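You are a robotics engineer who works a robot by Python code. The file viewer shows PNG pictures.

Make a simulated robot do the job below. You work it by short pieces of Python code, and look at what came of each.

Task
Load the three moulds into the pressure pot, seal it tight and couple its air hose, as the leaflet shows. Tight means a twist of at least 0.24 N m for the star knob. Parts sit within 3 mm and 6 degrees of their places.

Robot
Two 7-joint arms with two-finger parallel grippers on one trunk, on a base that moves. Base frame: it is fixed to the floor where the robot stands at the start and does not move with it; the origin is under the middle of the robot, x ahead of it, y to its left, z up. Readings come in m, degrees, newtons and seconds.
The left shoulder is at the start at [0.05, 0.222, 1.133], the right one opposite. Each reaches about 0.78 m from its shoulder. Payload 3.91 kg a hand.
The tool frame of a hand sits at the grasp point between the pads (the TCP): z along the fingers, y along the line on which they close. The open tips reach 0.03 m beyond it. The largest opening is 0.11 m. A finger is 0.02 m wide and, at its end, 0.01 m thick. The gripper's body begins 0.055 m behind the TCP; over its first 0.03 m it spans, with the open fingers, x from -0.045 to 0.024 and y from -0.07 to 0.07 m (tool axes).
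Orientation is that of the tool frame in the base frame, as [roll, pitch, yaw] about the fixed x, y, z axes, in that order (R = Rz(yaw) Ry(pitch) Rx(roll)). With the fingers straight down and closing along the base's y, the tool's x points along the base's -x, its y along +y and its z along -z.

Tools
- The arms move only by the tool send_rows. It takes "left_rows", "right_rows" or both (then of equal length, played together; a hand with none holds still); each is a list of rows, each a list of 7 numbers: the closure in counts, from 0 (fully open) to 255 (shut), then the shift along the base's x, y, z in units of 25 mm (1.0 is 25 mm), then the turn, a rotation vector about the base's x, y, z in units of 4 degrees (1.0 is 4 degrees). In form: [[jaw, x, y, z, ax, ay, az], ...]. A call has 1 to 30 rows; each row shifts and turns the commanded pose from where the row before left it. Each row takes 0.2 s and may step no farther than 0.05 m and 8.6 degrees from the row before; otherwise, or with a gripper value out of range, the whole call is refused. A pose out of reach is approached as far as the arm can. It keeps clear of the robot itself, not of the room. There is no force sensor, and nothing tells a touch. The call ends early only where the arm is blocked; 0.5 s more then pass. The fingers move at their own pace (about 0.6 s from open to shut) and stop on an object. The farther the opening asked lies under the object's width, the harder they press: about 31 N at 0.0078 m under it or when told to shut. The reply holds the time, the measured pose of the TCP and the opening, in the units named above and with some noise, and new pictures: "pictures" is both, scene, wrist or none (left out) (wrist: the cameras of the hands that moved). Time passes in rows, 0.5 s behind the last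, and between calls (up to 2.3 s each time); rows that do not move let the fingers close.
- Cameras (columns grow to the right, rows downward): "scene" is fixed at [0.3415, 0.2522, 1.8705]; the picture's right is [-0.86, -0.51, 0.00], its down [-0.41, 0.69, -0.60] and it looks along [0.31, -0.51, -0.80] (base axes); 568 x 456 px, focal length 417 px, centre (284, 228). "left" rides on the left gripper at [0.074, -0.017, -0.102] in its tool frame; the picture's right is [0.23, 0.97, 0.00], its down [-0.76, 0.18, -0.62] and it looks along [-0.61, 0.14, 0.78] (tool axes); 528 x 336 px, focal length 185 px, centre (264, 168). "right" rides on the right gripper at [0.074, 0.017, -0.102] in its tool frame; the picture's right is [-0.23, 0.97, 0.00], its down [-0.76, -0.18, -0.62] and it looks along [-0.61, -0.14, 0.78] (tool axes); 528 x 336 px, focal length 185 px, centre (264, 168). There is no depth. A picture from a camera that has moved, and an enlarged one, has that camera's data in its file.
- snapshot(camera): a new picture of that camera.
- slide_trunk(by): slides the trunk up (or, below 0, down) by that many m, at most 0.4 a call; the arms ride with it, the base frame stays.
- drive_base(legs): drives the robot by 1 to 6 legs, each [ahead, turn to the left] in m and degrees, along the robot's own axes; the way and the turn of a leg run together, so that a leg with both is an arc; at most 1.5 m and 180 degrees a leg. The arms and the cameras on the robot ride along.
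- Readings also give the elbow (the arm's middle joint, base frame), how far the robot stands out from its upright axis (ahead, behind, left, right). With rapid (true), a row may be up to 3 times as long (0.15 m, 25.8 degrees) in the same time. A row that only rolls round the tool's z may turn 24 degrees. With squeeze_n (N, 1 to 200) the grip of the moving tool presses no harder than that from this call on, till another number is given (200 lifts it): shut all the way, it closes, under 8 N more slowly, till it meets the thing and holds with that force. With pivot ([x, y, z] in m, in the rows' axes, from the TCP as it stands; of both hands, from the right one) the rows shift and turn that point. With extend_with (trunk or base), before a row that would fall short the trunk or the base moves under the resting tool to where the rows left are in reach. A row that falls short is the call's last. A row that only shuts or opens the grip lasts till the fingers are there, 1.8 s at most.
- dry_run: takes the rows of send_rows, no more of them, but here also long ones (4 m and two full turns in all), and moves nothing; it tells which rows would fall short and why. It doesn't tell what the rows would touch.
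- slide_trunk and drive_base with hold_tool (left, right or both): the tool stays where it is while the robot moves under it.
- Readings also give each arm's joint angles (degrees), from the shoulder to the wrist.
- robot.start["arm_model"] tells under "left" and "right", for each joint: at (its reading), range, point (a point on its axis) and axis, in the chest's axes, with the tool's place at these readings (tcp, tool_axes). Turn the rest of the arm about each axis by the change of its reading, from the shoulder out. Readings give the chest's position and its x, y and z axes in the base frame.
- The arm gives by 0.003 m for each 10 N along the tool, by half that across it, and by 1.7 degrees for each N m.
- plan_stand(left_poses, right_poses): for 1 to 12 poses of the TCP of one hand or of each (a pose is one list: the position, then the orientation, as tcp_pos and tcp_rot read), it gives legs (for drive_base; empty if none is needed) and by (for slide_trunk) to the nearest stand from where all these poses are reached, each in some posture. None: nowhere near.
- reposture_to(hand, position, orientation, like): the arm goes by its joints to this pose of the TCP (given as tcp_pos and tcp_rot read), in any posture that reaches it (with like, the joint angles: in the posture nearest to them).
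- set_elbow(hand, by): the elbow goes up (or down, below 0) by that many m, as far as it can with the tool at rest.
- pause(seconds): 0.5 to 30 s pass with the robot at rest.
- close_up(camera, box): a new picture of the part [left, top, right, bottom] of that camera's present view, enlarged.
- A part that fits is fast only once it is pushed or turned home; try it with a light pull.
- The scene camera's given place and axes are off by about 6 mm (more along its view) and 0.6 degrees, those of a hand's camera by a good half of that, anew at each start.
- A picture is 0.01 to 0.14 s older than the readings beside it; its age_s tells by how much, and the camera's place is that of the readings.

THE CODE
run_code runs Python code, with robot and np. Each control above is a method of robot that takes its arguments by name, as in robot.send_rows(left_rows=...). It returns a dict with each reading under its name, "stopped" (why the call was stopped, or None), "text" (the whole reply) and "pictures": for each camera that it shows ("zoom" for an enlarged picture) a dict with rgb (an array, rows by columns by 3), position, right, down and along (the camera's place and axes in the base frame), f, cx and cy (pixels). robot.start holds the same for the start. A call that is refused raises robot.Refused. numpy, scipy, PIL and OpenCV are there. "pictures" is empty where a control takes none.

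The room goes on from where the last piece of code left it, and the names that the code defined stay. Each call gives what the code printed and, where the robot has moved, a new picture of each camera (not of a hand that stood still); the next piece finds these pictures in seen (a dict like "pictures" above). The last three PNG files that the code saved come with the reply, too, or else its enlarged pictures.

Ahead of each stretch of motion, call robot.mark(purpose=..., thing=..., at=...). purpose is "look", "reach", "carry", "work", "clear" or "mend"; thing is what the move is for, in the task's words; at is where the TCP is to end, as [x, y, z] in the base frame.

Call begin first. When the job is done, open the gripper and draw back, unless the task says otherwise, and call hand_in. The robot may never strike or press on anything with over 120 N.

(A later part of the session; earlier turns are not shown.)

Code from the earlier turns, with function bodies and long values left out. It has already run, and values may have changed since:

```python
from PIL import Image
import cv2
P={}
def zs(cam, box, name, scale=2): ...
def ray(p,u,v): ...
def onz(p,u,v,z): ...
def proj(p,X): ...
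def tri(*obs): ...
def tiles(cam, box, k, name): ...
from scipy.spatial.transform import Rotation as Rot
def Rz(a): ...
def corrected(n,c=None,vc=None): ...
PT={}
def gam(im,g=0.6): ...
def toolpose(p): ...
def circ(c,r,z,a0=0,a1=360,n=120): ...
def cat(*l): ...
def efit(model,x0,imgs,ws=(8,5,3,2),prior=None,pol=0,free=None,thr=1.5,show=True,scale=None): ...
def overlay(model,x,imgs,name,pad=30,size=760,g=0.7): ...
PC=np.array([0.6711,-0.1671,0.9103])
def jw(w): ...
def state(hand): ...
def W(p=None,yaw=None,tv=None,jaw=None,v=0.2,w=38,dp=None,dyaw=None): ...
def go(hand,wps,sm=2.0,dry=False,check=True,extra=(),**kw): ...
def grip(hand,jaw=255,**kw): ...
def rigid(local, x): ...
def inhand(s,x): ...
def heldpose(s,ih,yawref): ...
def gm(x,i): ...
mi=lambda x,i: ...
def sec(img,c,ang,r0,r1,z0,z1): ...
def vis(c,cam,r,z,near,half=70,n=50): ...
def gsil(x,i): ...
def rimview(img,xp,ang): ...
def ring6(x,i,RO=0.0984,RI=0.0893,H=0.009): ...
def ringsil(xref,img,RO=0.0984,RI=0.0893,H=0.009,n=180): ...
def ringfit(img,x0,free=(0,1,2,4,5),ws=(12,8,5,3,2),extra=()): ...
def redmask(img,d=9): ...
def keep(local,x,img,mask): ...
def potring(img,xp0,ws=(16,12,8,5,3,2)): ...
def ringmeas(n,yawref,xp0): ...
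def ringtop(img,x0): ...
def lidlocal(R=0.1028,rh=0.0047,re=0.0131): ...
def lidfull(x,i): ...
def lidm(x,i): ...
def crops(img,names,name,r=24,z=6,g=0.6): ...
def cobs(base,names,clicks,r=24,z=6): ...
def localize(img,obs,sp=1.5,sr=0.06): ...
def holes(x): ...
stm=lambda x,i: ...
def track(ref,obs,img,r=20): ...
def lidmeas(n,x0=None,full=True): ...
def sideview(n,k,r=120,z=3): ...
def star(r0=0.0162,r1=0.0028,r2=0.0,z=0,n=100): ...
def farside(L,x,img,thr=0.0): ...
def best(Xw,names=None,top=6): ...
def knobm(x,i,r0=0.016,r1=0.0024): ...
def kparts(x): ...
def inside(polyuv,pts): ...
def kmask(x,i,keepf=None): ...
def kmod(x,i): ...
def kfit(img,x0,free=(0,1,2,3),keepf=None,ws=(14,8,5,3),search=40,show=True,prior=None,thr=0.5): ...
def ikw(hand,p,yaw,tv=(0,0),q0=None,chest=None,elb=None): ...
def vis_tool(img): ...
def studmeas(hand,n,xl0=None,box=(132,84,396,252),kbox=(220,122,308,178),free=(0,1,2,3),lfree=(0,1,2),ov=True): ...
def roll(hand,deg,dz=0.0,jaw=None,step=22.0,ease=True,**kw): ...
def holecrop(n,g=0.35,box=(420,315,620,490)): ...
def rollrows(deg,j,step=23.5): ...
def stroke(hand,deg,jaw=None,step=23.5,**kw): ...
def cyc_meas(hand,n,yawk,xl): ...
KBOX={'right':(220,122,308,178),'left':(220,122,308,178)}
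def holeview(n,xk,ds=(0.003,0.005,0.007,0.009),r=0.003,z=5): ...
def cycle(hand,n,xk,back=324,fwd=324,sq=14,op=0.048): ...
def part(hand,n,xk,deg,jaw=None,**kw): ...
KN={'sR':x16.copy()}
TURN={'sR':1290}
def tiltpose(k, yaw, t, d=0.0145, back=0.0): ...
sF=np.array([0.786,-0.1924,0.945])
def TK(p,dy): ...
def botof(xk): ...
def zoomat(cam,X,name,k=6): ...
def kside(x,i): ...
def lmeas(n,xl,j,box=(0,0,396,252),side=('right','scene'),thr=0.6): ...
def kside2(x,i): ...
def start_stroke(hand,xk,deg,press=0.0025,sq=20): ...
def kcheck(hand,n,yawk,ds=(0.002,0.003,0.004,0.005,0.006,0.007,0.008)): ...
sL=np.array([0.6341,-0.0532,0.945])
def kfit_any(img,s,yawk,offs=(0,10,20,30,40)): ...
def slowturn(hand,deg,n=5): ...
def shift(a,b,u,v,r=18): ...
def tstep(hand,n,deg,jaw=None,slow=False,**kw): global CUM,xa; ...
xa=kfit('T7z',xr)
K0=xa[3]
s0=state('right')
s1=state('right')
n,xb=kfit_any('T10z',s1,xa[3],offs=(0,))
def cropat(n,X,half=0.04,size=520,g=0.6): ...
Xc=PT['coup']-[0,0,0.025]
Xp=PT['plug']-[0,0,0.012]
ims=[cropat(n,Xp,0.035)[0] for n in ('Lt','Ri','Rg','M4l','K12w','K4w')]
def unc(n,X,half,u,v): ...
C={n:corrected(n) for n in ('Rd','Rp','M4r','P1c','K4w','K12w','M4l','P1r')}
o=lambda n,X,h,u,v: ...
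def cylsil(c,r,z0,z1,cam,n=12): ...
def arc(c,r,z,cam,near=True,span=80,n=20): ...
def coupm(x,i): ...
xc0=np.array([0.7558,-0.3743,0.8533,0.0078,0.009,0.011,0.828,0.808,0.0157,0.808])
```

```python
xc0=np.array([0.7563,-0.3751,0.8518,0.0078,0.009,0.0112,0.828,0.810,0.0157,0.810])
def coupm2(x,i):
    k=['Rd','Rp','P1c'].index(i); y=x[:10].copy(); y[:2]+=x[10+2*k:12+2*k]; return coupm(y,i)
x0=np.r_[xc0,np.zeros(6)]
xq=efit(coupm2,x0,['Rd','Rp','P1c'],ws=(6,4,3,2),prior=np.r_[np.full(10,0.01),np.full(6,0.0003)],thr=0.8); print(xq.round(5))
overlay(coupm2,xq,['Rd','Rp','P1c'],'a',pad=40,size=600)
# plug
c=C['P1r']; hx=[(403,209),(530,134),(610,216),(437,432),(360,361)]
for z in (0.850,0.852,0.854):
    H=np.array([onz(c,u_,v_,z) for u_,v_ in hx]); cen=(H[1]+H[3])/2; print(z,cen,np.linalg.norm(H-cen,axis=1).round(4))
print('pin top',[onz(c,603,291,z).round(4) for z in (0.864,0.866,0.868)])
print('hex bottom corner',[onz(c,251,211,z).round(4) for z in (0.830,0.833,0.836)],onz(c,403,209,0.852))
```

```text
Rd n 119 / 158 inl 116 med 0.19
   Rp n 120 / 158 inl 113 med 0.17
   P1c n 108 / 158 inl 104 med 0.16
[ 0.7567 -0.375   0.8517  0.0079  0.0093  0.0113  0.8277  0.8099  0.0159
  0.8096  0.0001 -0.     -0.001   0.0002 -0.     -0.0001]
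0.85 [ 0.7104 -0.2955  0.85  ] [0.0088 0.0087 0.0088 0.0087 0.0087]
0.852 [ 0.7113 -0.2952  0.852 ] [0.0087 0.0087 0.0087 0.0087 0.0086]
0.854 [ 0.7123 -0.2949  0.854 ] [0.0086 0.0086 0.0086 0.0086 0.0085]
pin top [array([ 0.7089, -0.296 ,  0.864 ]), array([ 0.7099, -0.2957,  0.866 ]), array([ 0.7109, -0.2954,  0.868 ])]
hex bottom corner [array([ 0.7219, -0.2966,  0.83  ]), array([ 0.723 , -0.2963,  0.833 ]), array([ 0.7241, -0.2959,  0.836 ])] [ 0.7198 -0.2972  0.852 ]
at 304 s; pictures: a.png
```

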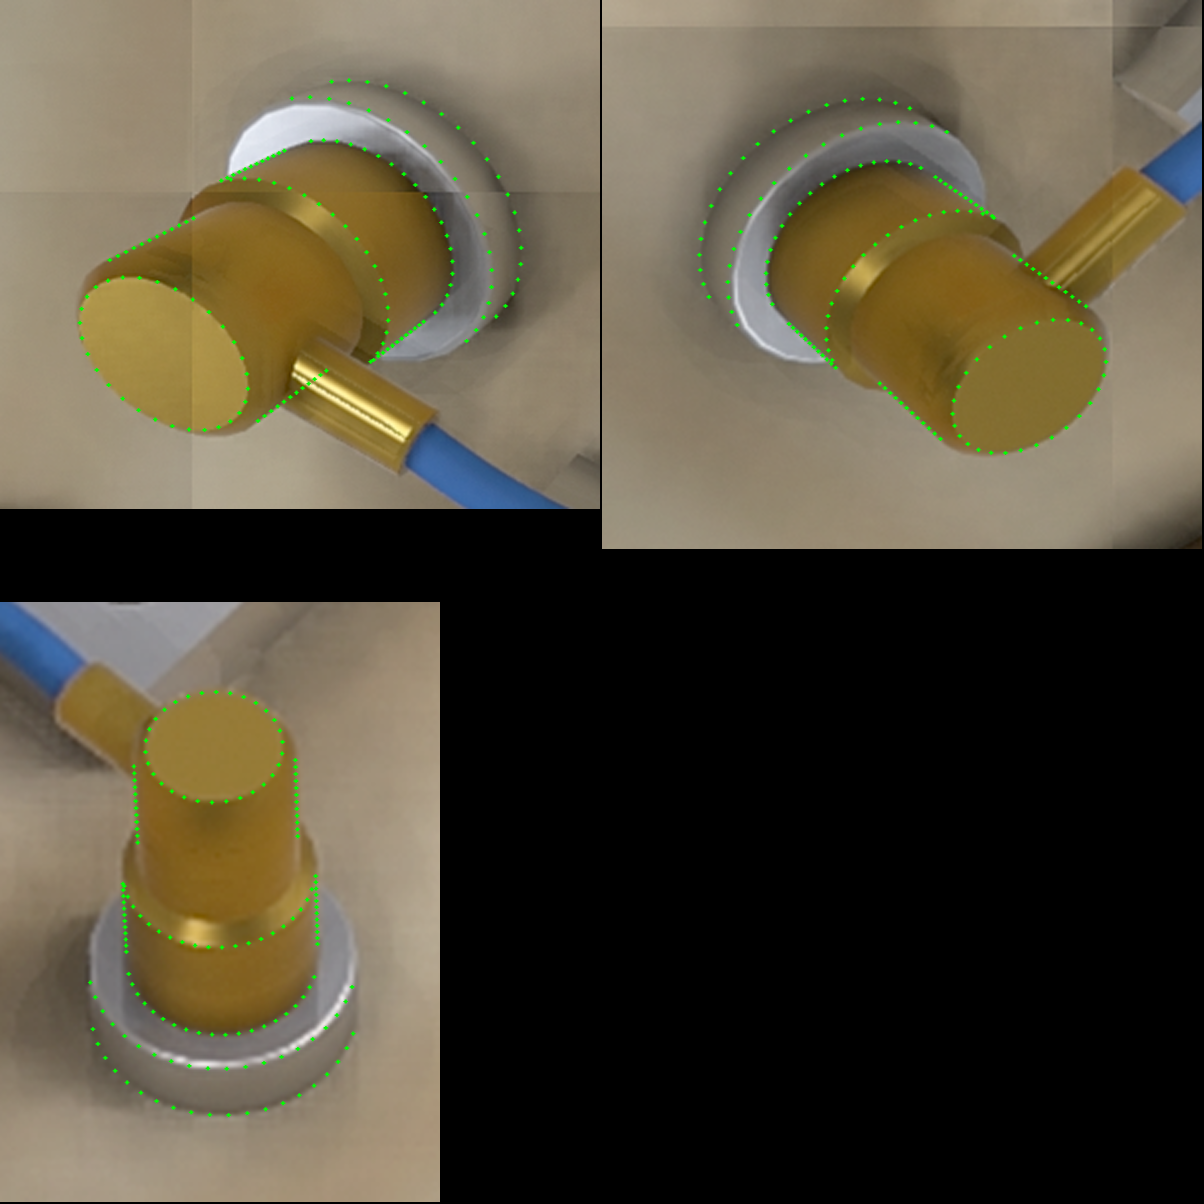

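```python
zs('left',[220,92,308,148],'V1z'); s=state('left'); xr=kfit('V1z',np.r_[sL[:2],0.9485,KN['sL'][3],0,0]); print(xr,inhand(s,xr)[0]*1000,'moved since',xr[3]-KN['sL'][3])
d=xr[:3]-s[:3]
robot.mark(purpose='reach',thing='star knob',at=[float(sL[0]),float(sL[1]),0.962])
go('left',[W(dp=[d[0]*0.8,d[1]*0.8,d[2]+0.013],yaw=-17.4,tv=(0,0),v=0.08)],sm=1.0)
zs('left',list(KBOX['left']),'V2z'); s=state('left'); xa=kfit('V2z',xr); print(xa,inhand(s,xa)[0]*1000)
robot.mark(purpose='work',thing='star knob',at=[float(sL[0]),float(sL[1]),0.962])
Y0=s[3]; K0=xa[3]; CUM=0
hl,slip=tstep('left','V3z',-2.5,slow=True,squeeze_n=200)
```

```text
V1z n 134 / 170 inl 114 med 0.15
[    0.6332    -0.0532     0.9486 -1385.2779     0.         0.    ] [ 0.6937 -0.3433 57.816 ] moved since 0.12226157100531054
left t 305.4 tcp [ 0.6335 -0.0535  0.9621] yaw -17.07 tilt [0.09 0.18] read [0.6328, -0.0535, 0.9634] [179.9, -0.1, 162.7] w 0.0482 q [90.6, 60.6, -85.1, 131.3, -86.2, 94.0, -114.2] elbow [0.5782, 0.2265, 1.1361] chest [0.2699, -0.1872, 1.1292] stopped None
  rows 4 err mm [ 0.18 -0.35  0.49] deg [0.33 0.09 0.18]
   V2z n 132 / 168 inl 107 med 0.38
[    0.6341    -0.0533     0.9487 -1385.1685     0.         0.    ] [-0.565   0.2681 13.3527]
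   inl 84 commanded -2.5  hand lag 1.19  knob turned -0.41  slip now 2.09 rel 0.8 w 0.033 inhand [-0.4  0.  13.7] J7 -115.4
at 307 s; pictures: scene, left, V1z.png, V2z.png, V3z.png
```

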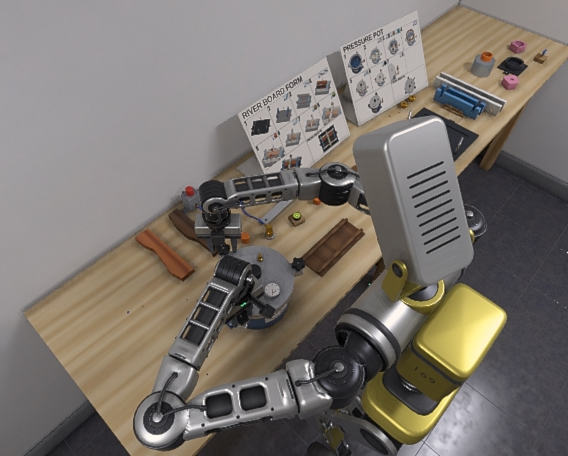

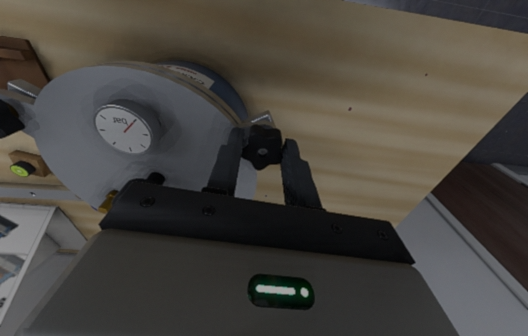

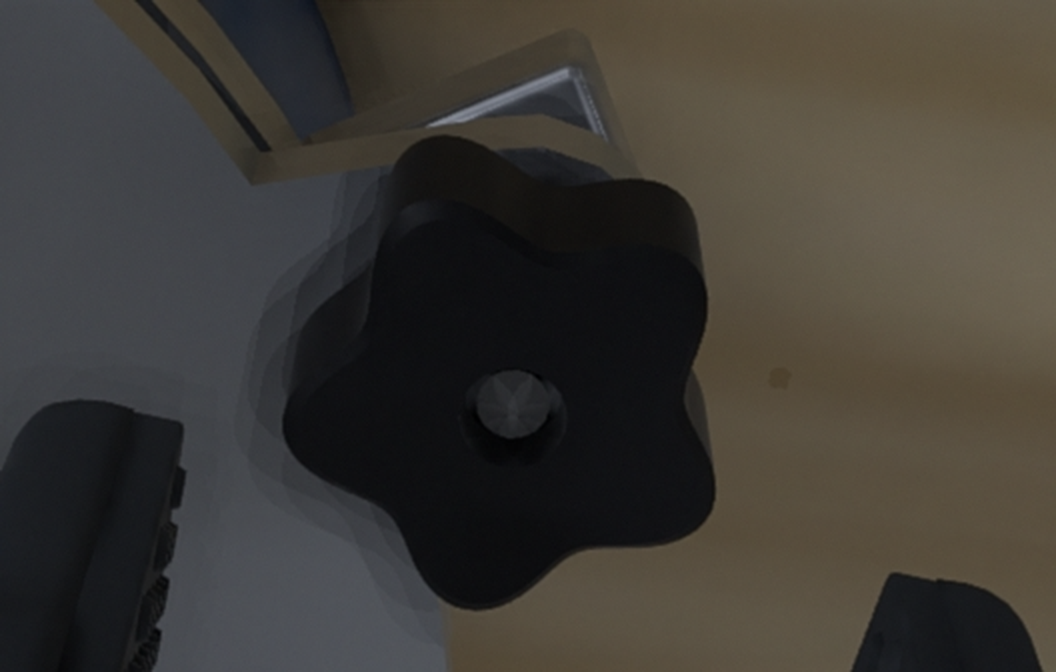

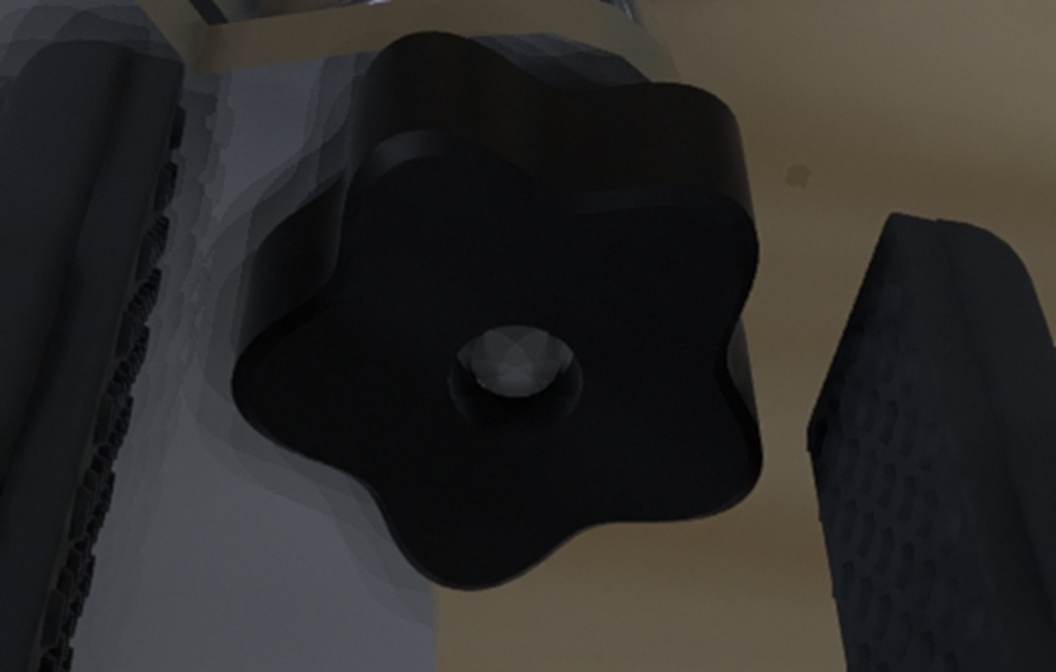

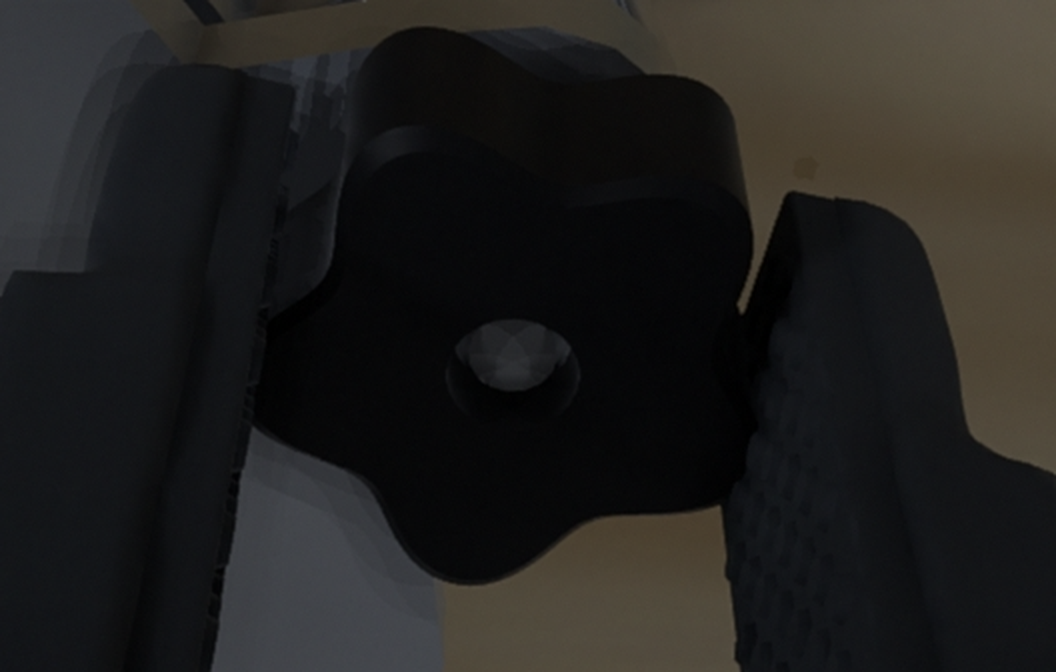

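```python
robot.mark(purpose='clear',thing='star knob',at=[0.62,0.075,1.04])
s0=state('left'); grip('left',jw(0.05)); s1=state('left'); print('spring back',s1[3]-s0[3])
go('left',[W(dp=[0,0,0.04],v=0.12),W([0.62,0.075,1.04],0,(0,0),jw(0.06))])
CP=np.array([0.7564,-0.375,0.8517])
robot.mark(purpose='reach',thing='air hose coupler',at=[float(CP[0]),float(CP[1]),0.86])
go('right',[W(dp=[0,0,0.034],dyaw=3,v=0.12),W([0.775,-0.30,0.99],-210,(0,0),jw(0.04)),W([CP[0],CP[1],0.935],-189,(0,0),jw(0.034),v=0.16),W([CP[0],CP[1],0.897],-189,(0,0),v=0.1)])
zs('right',[220,98,308,154],'H1z'); tiles('right',[132,0,396,168],4,'H1w')
CS=xq[2:10].copy()
def coupt(x,i,parts='tbsa'):
    # x: centre of the top face (3), barb yaw, tilts
    cam=corrected(i)['position']; R=Rot.from_rotvec([x[4],x[5],0],degrees=True).as_matrix()@Rz(x[3]); cl=R.T@(cam-x[:3])
    zt,rt,rb,rs,zs_,zb=CS[:6]; zs_-=zt; zb-=zt; c=np.zeros(2); L=[]
    if 't' in parts: L.append(circ(c,rt,0,n=40))
    if 'b' in parts: L.append(cylsil(c,rb,zs_+0.006,-0.003,cl))
    if 's' in parts: L+= [cylsil(c,rs,zb+0.002,zs_-0.002,cl),arc(c,rs,zs_,cl),arc(c,rs,zb,cl)]
    if 'a' in parts:
        n_=np.cross([1,0,0],cl-[0,0,-0.008]); n_/=np.linalg.norm(n_); t=np.linspace(0.011,0.021,10)
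        for sg in (1,-1): L.append((np.c_[t,0*t,0*t-0.008]+sg*0.004*n_,np.tile([sg*1.,0,0],(10,1))))
    return rigid(cat(*L),x[:6])
xh=efit(coupt,np.r_[CP,-8.5,0,0],['H1z'],ws=(25,15,8,4,3),free=[0,1,2,3],thr=0.6); s=state('right'); print(xh,inhand(s,xh)[0]*1000)
overlay(coupt,xh,['H1z'],'a',pad=100)
```

```text
left t 307.3 tcp [ 0.6349 -0.0536  0.9626] yaw -19.69 tilt [0.17 0.18] read [0.6331, -0.0533, 0.9639] [179.9, 0.0, 160.4] w 0.0501 q [90.5, 60.6, -84.9, 131.3, -86.1, 94.1, -116.8] elbow [0.5782, 0.2265, 1.1361] chest [0.27, -0.1872, 1.1292] stopped None
spring back -1.3108722551269132
left t 309.5 tcp [0.6194 0.075  1.0414] yaw 0.11 tilt [-0.33  0.11] read [0.6189, 0.0751, 1.0413] [-179.8, 0.0, -179.9] w 0.0599 q [98.0, 86.7, -74.0, 131.2, -73.1, 107.3, -120.5] elbow [0.4623, 0.3006, 1.1365] chest [0.27, -0.1872, 1.1292] stopped None
  rows 8 err mm [-0.64 -0.04  1.36] deg [ 0.11 -0.33  0.11]
right t 312.2 tcp [ 0.7552 -0.3748  0.8972] yaw -189.07 tilt [0.12 0.05] read [0.7561, -0.3735, 0.8964] [-179.8, 0.0, -9.0] w 0.0342 q [84.6, 20.3, -89.6, 75.8, -94.3, 87.3, 52.3] elbow [0.531, -0.5569, 1.1027] chest [0.2699, -0.1872, 1.1292] stopped None
  rows 12 err mm [-1.18  0.24  0.22] deg [-0.07  0.12  0.05]
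   H1z n 104 / 148 inl 86 med 0.47
[ 0.7558 -0.376   0.8535 -0.1827  0.      0.    ] [ 0.8631  1.2307 43.7637]
at 312 s; pictures: scene, right, left, H1z.png, a.png
```

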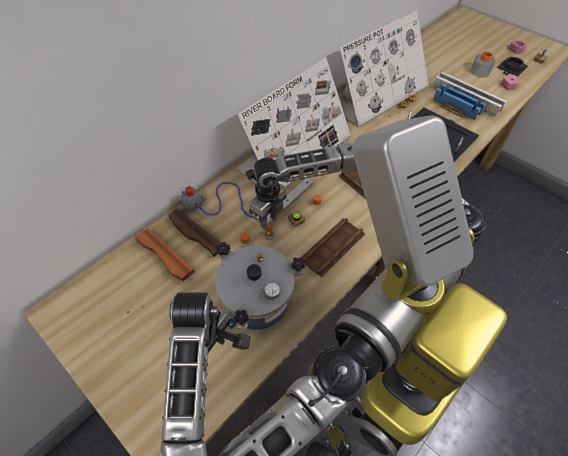

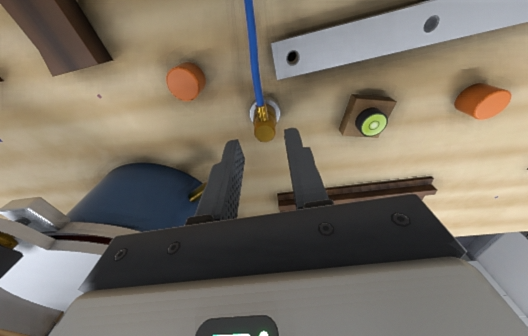

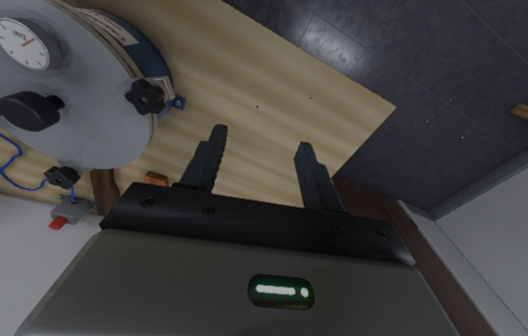

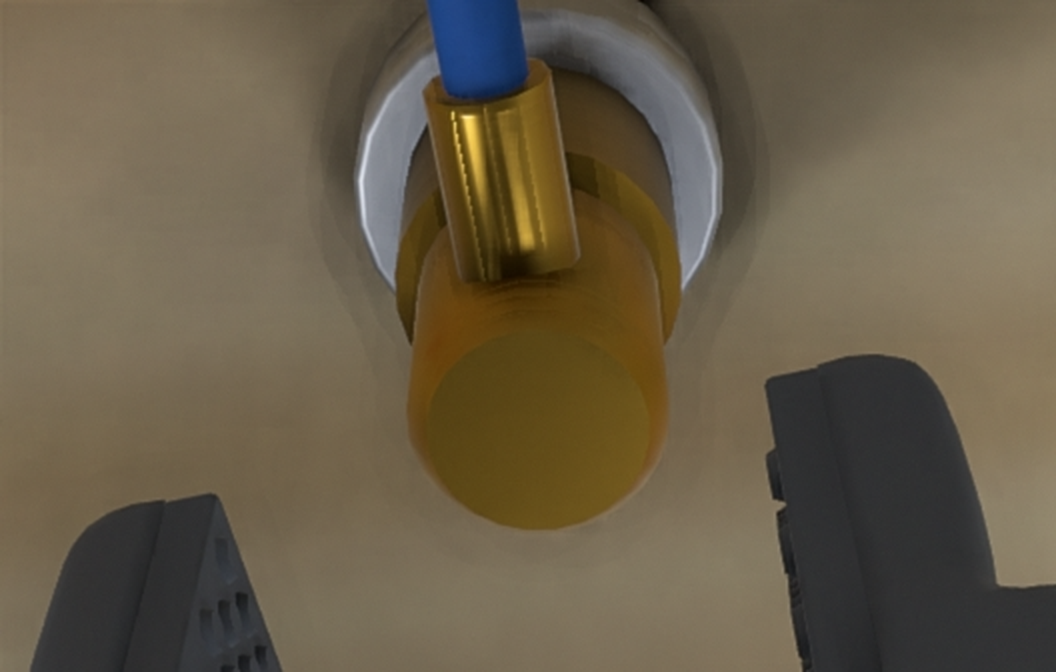

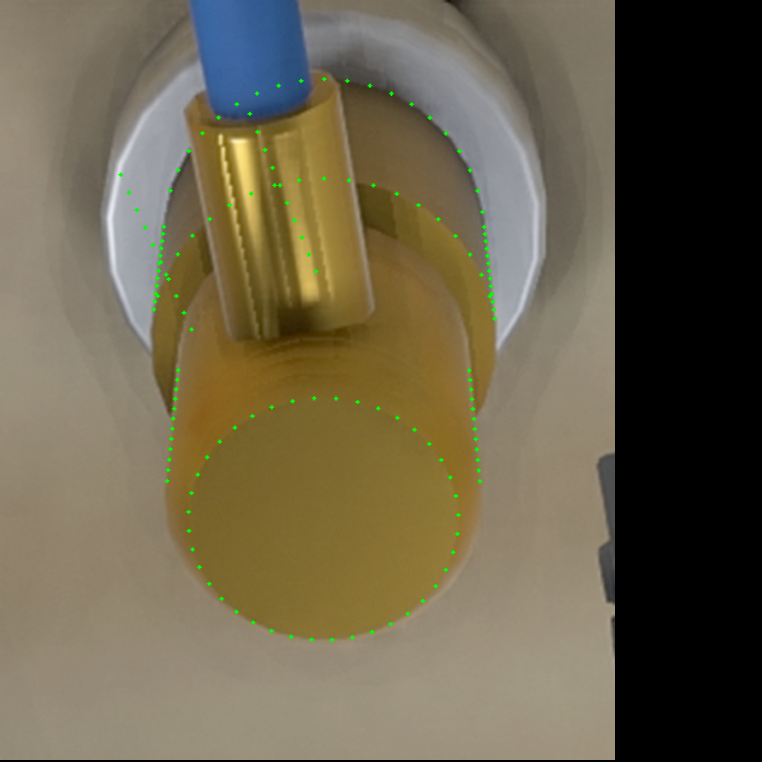

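```python
c=corrected('H1z'); e=onz(c,488,79,xh[2]-0.008); print(e,np.degrees(np.arctan2(e[1]-xh[1],e[0]-xh[0])),np.linalg.norm(e[:2]-xh[:2]))
x0=xh.copy(); x0[3]=-13
xh=efit(coupt,x0,['H1z'],ws=(8,5,4,3),free=[0,1,2,3],thr=0.5); print(xh,inhand(s,xh)[0]*1000)
xh6=efit(coupt,xh,['H1z'],ws=(4,3),free=[0,1,2,3,4,5],thr=0.5); print(xh6)
overlay(coupt,xh,['H1z'],'a',pad=100)
PL=np.array([0.7104,-0.2962,0.866])
for w in (0.0186,0.025,0.028):
    pts=[]
    for a_ in (-0.01,0.01):
        p_=PL[:2]+(w/2+0.0145)*np.array([np.cos(np.radians(77.5)),np.sin(np.radians(77.5))])+a_*np.array([np.cos(np.radians(-12.5)),np.sin(np.radians(-12.5))])
        pts.append(np.linalg.norm(p_-PC[:2])-0.103)
    print(w,np.round(pts,4))
```

```text
[ 0.7778 -0.3812  0.8455] -13.343288518197806 0.022524287551588574
   H1z n 111 / 148 inl 92 med 0.53
[  0.7559  -0.3761   0.8537 -11.8074   0.       0.    ] [ 0.9628  1.2507 43.4892]
   H1z n 100 / 148 inl 84 med 0.46
[  0.756   -0.3761   0.8538 -11.7891   0.0352   0.0419]
0.0186 [0.0069 0.0185]
0.025 [0.0041 0.0161]
0.028 [0.0029 0.0149]
at 312 s; pictures: a.png
```

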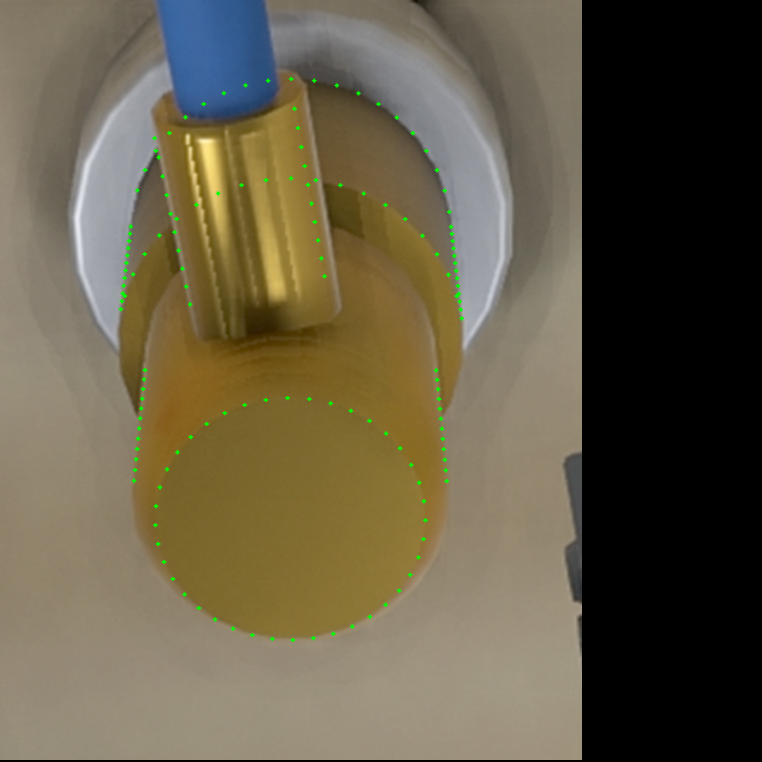

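```python
CS[:6]=[0.8517,0.008,0.0095,0.0115,0.8277,0.8097]
def coupt(x,i,parts='tbsa'):
    cam=corrected(i)['position']; R=Rot.from_rotvec([x[4],x[5],0],degrees=True).as_matrix()@Rz(x[3]); cl=R.T@(cam-x[:3])
    zt,rt,rb,rs,zs_,zb=CS[:6]; zs_-=zt; zb-=zt; c=np.zeros(2); L=[]
    if 't' in parts: L.append(circ(c,rt,0,n=40))
    if 'b' in parts: L.append(cylsil(c,rb,zs_+0.006,-0.003,cl))
    if 's' in parts: L+= [cylsil(c,rs,zb+0.002,zs_-0.002,cl),arc(c,rs,zs_,cl),arc(c,rs,zb,cl)]
    if 'a' in parts:
        n_=np.cross([1,0,0],cl-[0,0,-0.008]); n_/=np.linalg.norm(n_); t=np.linspace(0.011,0.021,10)
        for sg in (1,-1): L.append((np.c_[t,0*t,0*t-0.008]+sg*0.0044*n_,np.tile([sg*1.,0,0],(10,1))))
    return rigid(cat(*L),x[:6])
x0=xh.copy(); x0[3]=-13
xh=efit(coupt,x0,['H1z'],ws=(8,5,4,3),free=[0,1,2,3],thr=0.5); print(xh,inhand(s,xh)[0]*1000)
d=xh[:3]-s[:3]
go('right',[W(dp=[d[0]*0.8,d[1]*0.8,d[2]+0.009],yaw=-192.5,tv=(0,0),v=0.07)],sm=1.0)
zs('right',[220,118,308,174],'H2z'); s=state('right')
def cfit(img,x0,free=(0,1,2,3),parts='tbsa',search=40,thr=0.5):
    x=np.array(x0,float); c=corrected(img); m=lambda x,i:coupt(x,i,parts)
    g=cv2.GaussianBlur(gam(P[img]['rgb'],0.5).astype(np.float32),(0,0),2.0)
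    gx=cv2.Sobel(g,cv2.CV_32F,1,0); gy=cv2.Sobel(g,cv2.CV_32F,0,1)
    X,T=m(x,img); uv=proj(c,X); t=proj(c,X+T*1e-4)-uv; t/=np.linalg.norm(t,axis=1)[:,None]; nr=np.stack([-t[:,1],t[:,0]],1)
    best=(-1,0,0); H,Wd=g.shape[:2]
    for a in range(-search,search+1,2):
        for b in range(-search,search+1,2):
            u=np.clip((uv[:,0]+a).astype(int),0,Wd-1); v=np.clip((uv[:,1]+b).astype(int),0,H-1)
            sc=np.minimum(np.linalg.norm(gx[v,u]*nr[:,:1]+gy[v,u]*nr[:,1:],axis=1),25).sum()
            if sc>best[0]: best=(sc,a,b)
    u0=proj(c,x[:3]); x[:3]=onz(c,u0[0]+best[1],u0[1]+best[2],x[2])
    return efit(m,x,[img],ws=(8,5,4,3),free=list(free),thr=thr)
xh=cfit('H2z',xh); print(xh,inhand(s,xh)[0]*1000)
overlay(coupt,xh,['H2z'],'a',pad=150)
```

```text
H1z n 107 / 148 inl 91 med 0.4
[  0.7548  -0.3756   0.8513 -13.3202   0.       0.    ] [-0.2637  0.9714 45.8949]
right t 313.4 tcp [ 0.7563 -0.3756  0.8603] yaw -192.36 tilt [0.14 0.1 ] read [0.7553, -0.3738, 0.861] [-179.9, 0.1, -12.2] w 0.0342 q [81.1, 19.7, -91.2, 74.1, -96.8, 83.7, 54.9] elbow [0.5337, -0.5533, 1.0831] chest [0.27, -0.1872, 1.1292] stopped None
  rows 4 err mm [ 1.4  -0.13 -0.02] deg [0.14 0.14 0.1 ]
   H2z n 112 / 148 inl 91 med 0.5
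[  0.7555  -0.3758   0.8514 -13.7932   0.       0.    ] [-0.6514  0.4102  8.9539]
at 313 s; pictures: scene, right, H2z.png, a.png
```

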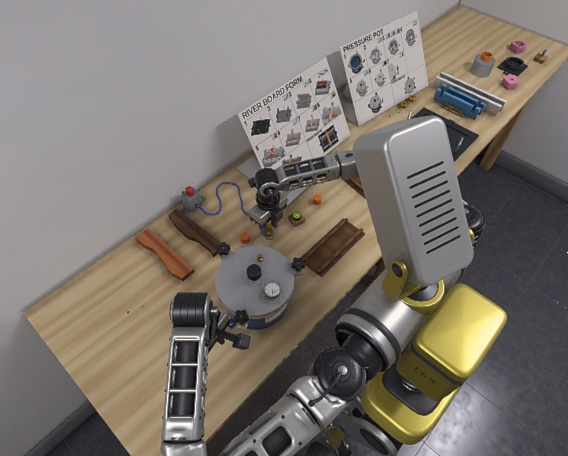

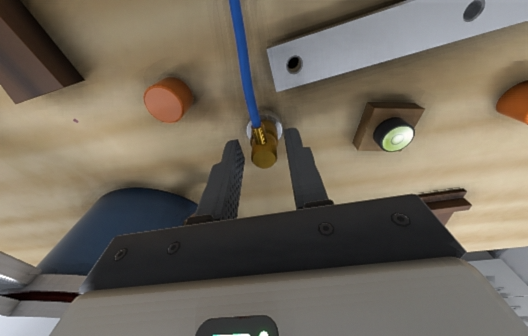

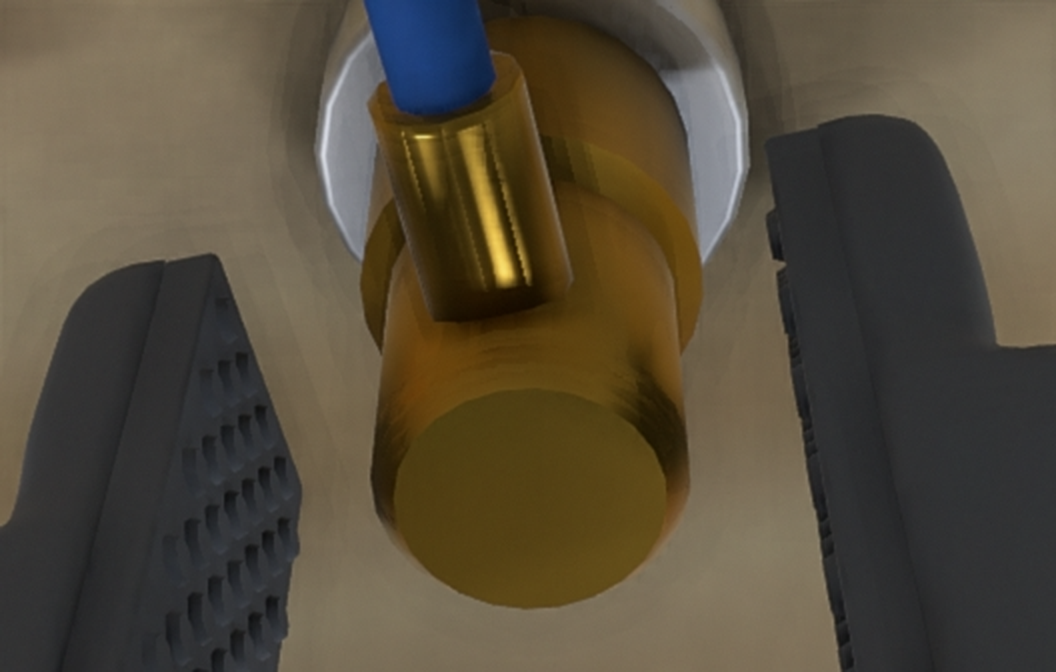

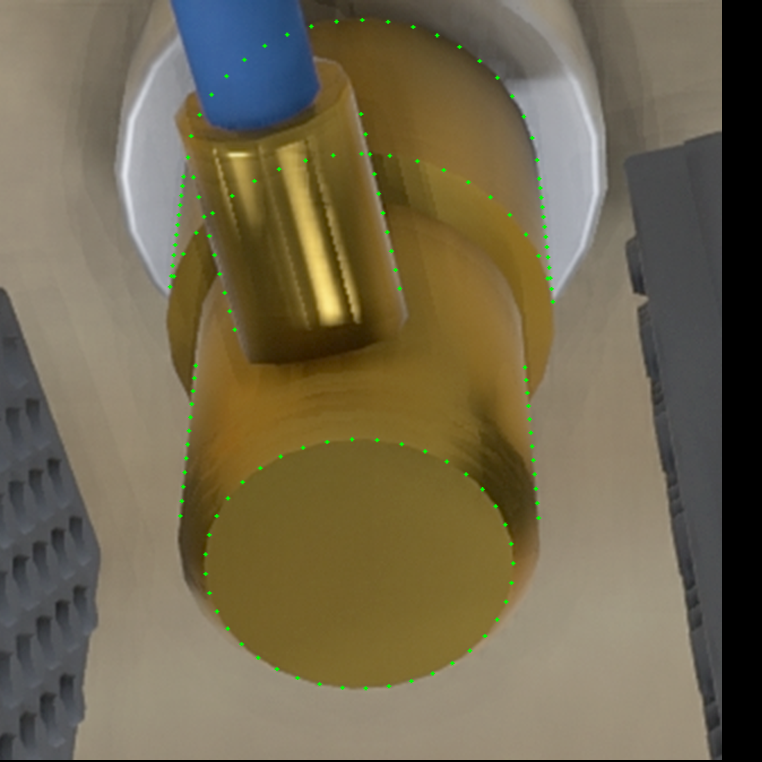

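```python
grip('right',255,squeeze_n=200)
zs('right',[220,114,308,170],'H3z'); s=state('right'); xh=cfit('H3z',xh); IHC=inhand(s,xh); print(xh,IHC[0]*1000)
robot.mark(purpose='carry',thing='air hose coupler',at=[0.7104,-0.2962,0.918])
go('right',[W(dp=[0,0,0.006],v=0.03)],sm=1.0)
zs('right',[220,114,308,170],'H4z'); s1=state('right'); xh=cfit('H4z',heldpose(s1,IHC,-13)); print(xh,inhand(s1,xh)[0]*1000,'rose',(s1[2]-s[2])*1000)
```

```text
right t 314.0 tcp [ 0.7563 -0.3757  0.8604] yaw -192.37 tilt [0.12 0.1 ] read [0.7552, -0.374, 0.8611] [-180.0, 0.1, -12.3] w 0.0175 q [81.1, 19.7, -91.2, 74.1, -96.8, 83.7, 54.9] elbow [0.5337, -0.5533, 1.0831] chest [0.2699, -0.1872, 1.1292] stopped None
   H3z n 88 / 148 inl 55 med 0.71
[  0.756   -0.3751   0.8516 -14.2057   0.       0.    ] [-0.3585 -0.4488  8.7674]
right t 314.8 tcp [ 0.7552 -0.3747  0.8661] yaw -192.23 tilt [ 0.14 -0.01] read [0.7553, -0.375, 0.8657] [-179.9, 0.1, -12.2] w 0.0175 q [81.7, 19.9, -90.9, 74.5, -96.4, 84.3, 55.1] elbow [0.5324, -0.5535, 1.0854] chest [0.27, -0.1873, 1.1292] stopped None
  rows 2 err mm [-1.08  0.95 -0.33] deg [ 0.15  0.02 -0.12]
   H4z n 85 / 148 inl 55 med 0.69
[  0.7551  -0.3743   0.8575 -13.6806   0.0167  -0.1154] [-0.2062 -0.359   8.5412] rose 5.671286162615918
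at 315 s; pictures: scene, right, H3z.png, H4z.png
```

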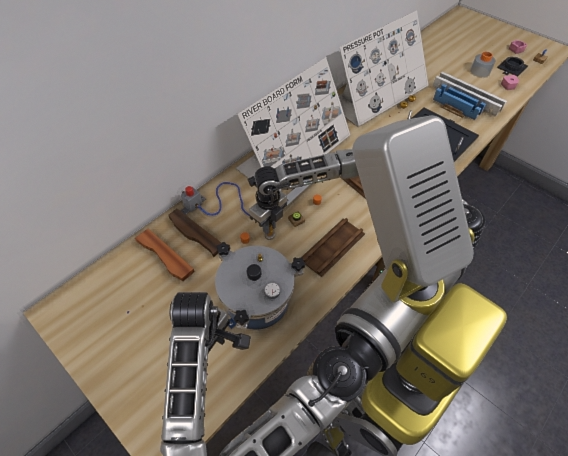

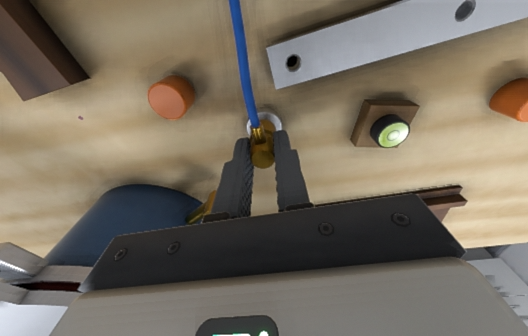

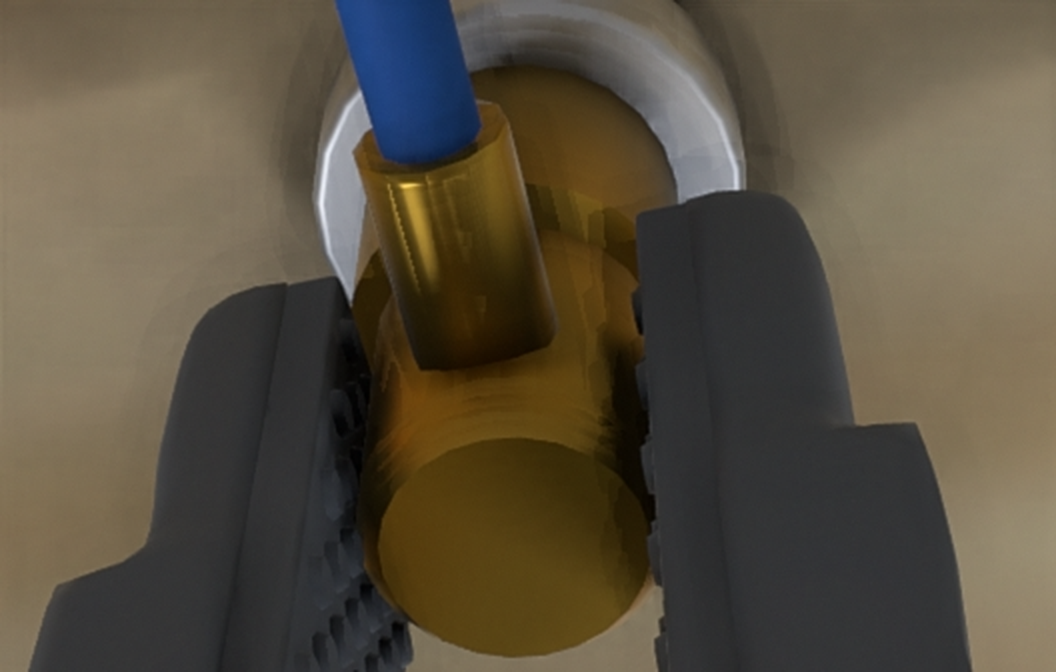

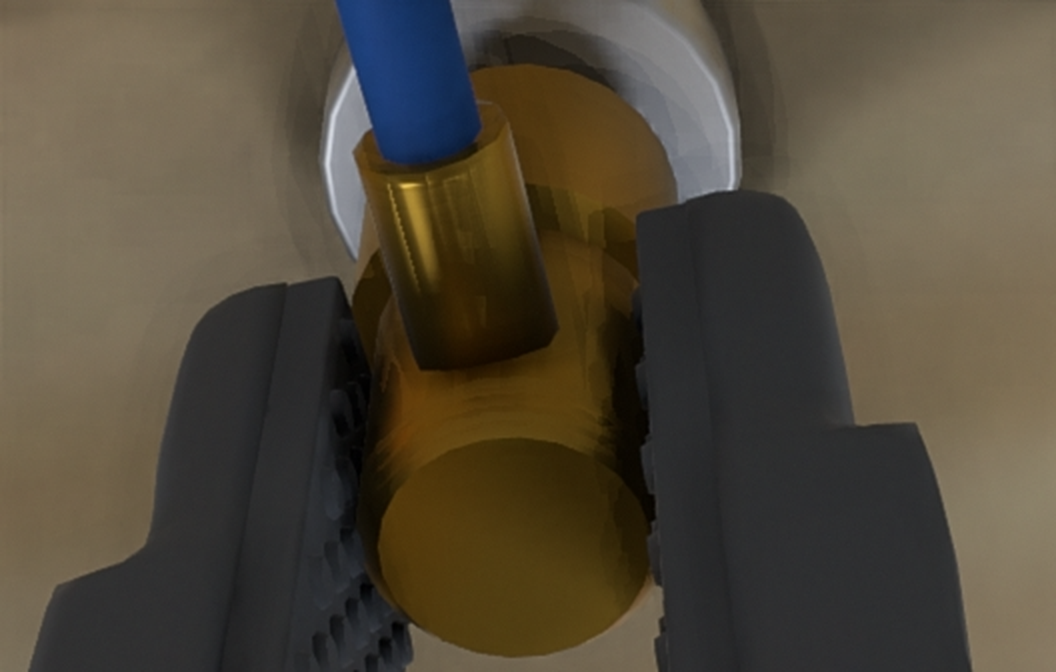

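```python
rad=np.r_[(PL[:2]-PC[:2])/np.linalg.norm(PL[:2]-PC[:2]),0]
ph=np.r_[PL[:2],0.929]+0.002*rad
go('right',[W(dp=[0,0,0.034],v=0.09),W([0.745,-0.355,0.935],-192,(0,0),v=0.14),W(ph+0.012*rad+[0,0,0.005],-191.5,(0,0),v=0.12),W(ph,-191.5,(0,0),v=0.04)],sm=1.5)
zs('right',[220,114,308,170],'H5z'); s=state('right'); xh=cfit('H5z',heldpose(s,IHC,-13)); print(xh,inhand(s,xh)[0]*1000)
zs('right',[220,90,308,146],'H5p'); tiles('right',[0,84,396,252],4,'H5w')
Image.fromarray(gam(P['H5w']['rgb'],0.6)).save('a.png')
```

```text
right t 316.8 tcp [ 0.7131 -0.2982  0.9291] yaw -191.44 tilt [ 0.06 -0.03] read [0.711, -0.2968, 0.929] [-179.8, 0.0, -11.3] w 0.0175 q [87.1, 15.3, -87.9, 86.5, -92.8, 91.1, 70.3] elbow [0.5435, -0.5349, 1.113] chest [0.27, -0.1872, 1.1292] stopped None
  rows 9 err mm [ 2.1  -0.09  0.09] deg [ 0.06  0.06 -0.03]
   H5z n 93 / 148 inl 63 med 0.57
[  0.7128  -0.2977   0.9203 -12.964   -0.0642  -0.1356] [-0.3582 -0.4571  8.7801]
at 317 s; pictures: scene, right, H5z.png, H5p.png, a.png
```

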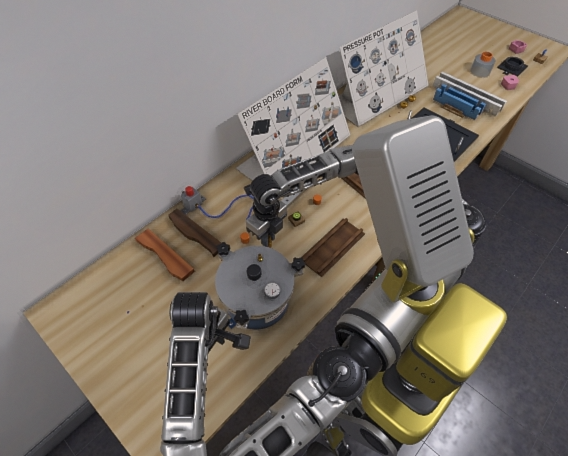

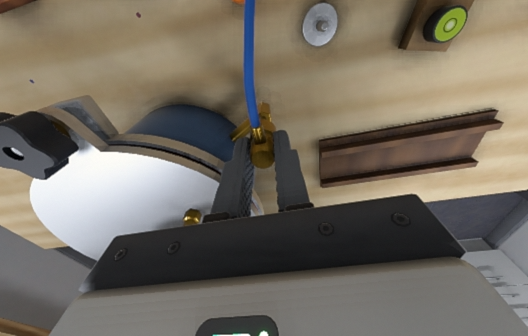

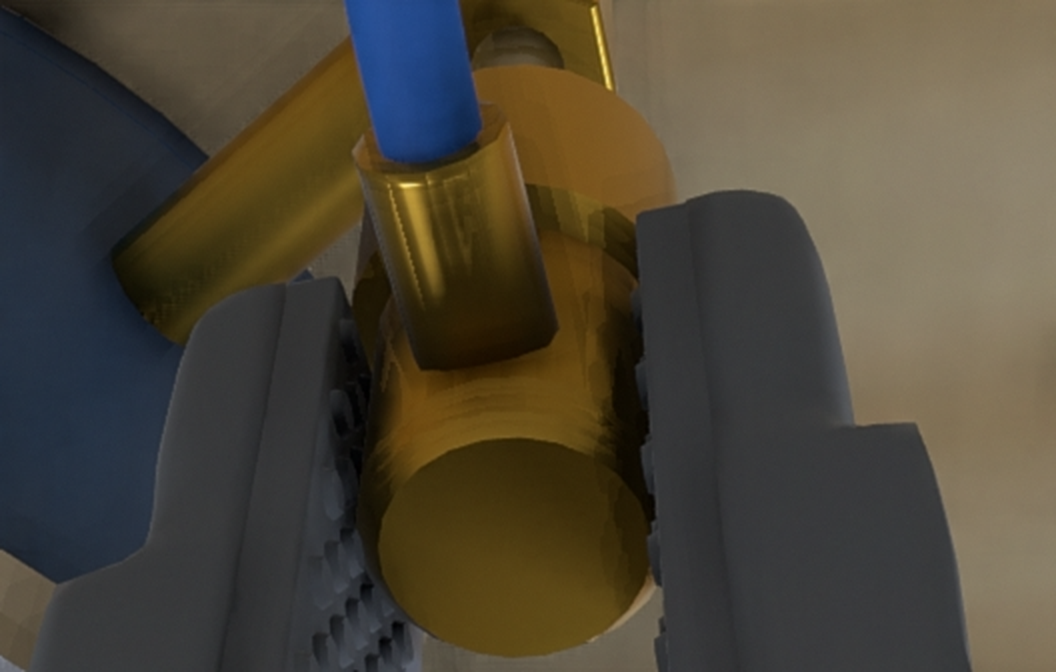

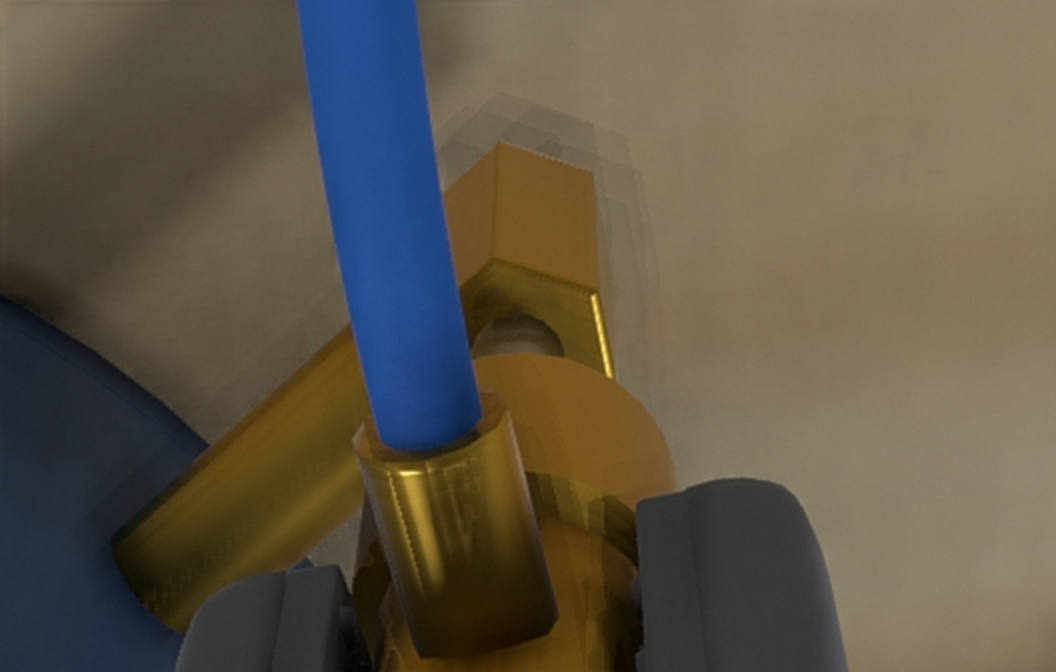

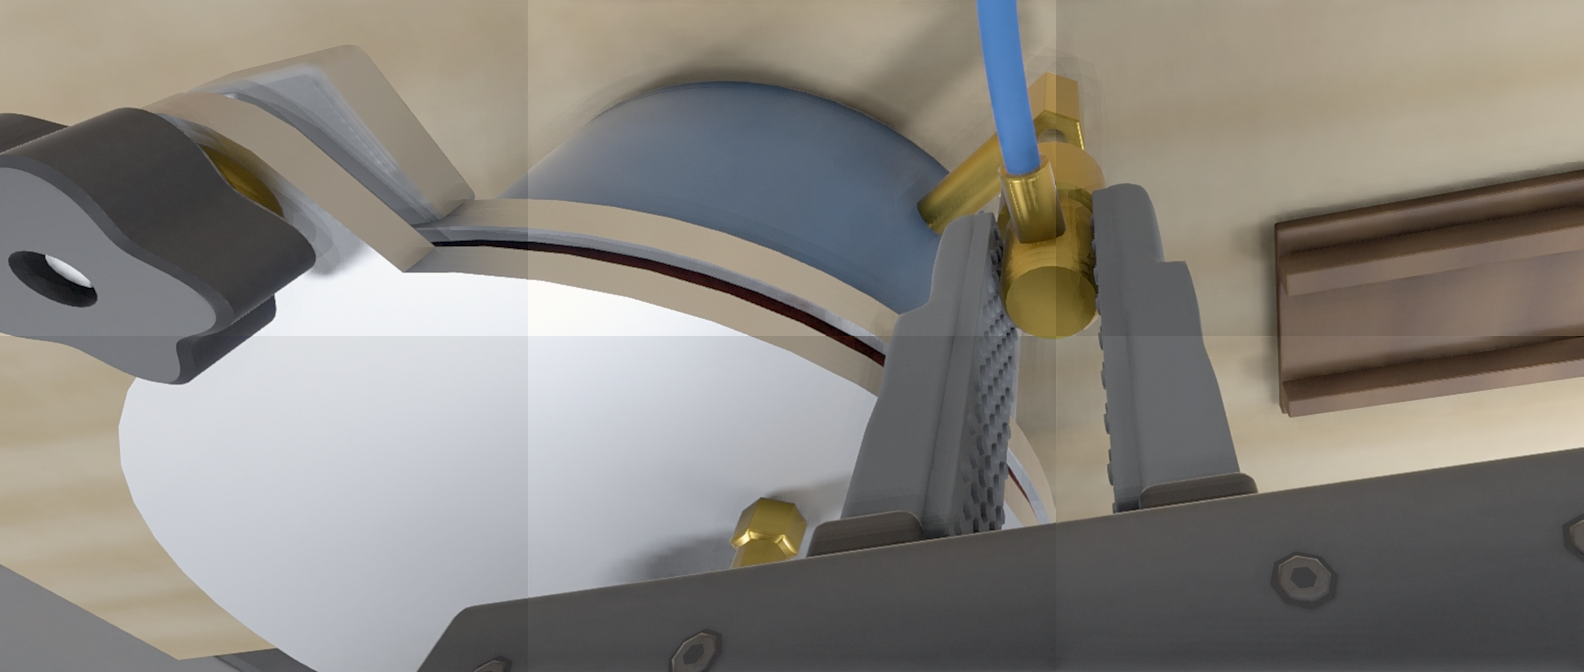

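```python
xl=efit(lidm,np.r_[0.6715,-0.1675,0.925,-12.4,0,0],['H5w'],ws=(8,5,3,2),free=[0,1,2],thr=0.8); print(xl)
overlay(lidm,xl,['H5w'],'a',size=1300)
c=corrected('H5p')
for z in (0.847,0.849,0.851):
    a0=onz(c,495,260,z); a1=onz(c,598,293,z)
    e=lambda a:0.0088*np.array([np.cos(np.radians(a)),np.sin(np.radians(a)),0])
    pin=onz(c,518,315,z); dr=c['position']-pin; dr[2]=0; dr/=np.linalg.norm(dr)
    print(z,'from corners',(a0-e(-12.5)).round(4),(a1-e(-72.5)).round(4),'edge len',np.linalg.norm(a0-a1).round(4),'from pin',(pin-0.0042*dr).round(4))
# finger profile in the tool frame
cw=corrected('H5w'); tp,Rt=toolpose('H5w')
for uv in [(1150,195),(1163,262),(1186,265),(1203,335),(1219,385),(1236,470),(940,240),(930,300),(900,316),(880,398),(865,440),(846,518)]:
    o_,d_=ray(cw,*uv); ot=Rt.T@(o_-tp); dt=Rt.T@d_; p_=ot+dt*(0.0095-ot[0])/dt[0]; print(uv,(p_*1000).round(1))
```

```text
H5w n 65 / 282 inl 61 med 0.3
[  0.6704  -0.1663   0.9256 -12.4      0.       0.    ]
0.847 from corners [ 0.7106 -0.2962  0.847 ] [ 0.7104 -0.2963  0.847 ] edge len 0.009 from pin [ 0.7103 -0.296   0.847 ]
0.849 from corners [ 0.7113 -0.2965  0.849 ] [ 0.7112 -0.2966  0.849 ] edge len 0.0089 from pin [ 0.7111 -0.2964  0.849 ]
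0.851 from corners [ 0.712  -0.2969  0.851 ] [ 0.712  -0.2969  0.851 ] edge len 0.0088 from pin [ 0.7118 -0.2967  0.851 ]
(1150, 195) [ 9.5 19.8 22.3]
(1163, 262) [ 9.5 19.7  0.4]
(1186, 265) [ 9.5 23.  -1.6]
(1203, 335) [  9.5  23.  -18.8]
(1219, 385) [  9.5  23.4 -28.9]
(1236, 470) [  9.5  23.  -42.5]
(940, 240) [  9.5 -19.5  21.4]
(930, 300) [  9.5 -18.7   2.2]
(900, 316) [  9.5 -23.4  -0.8]
(880, 398) [  9.5 -22.9 -20.2]
(865, 440) [  9.5 -23.4 -28.2]
(846, 518) [  9.5 -23.1 -41.1]
at 317 s; pictures: a.png
```

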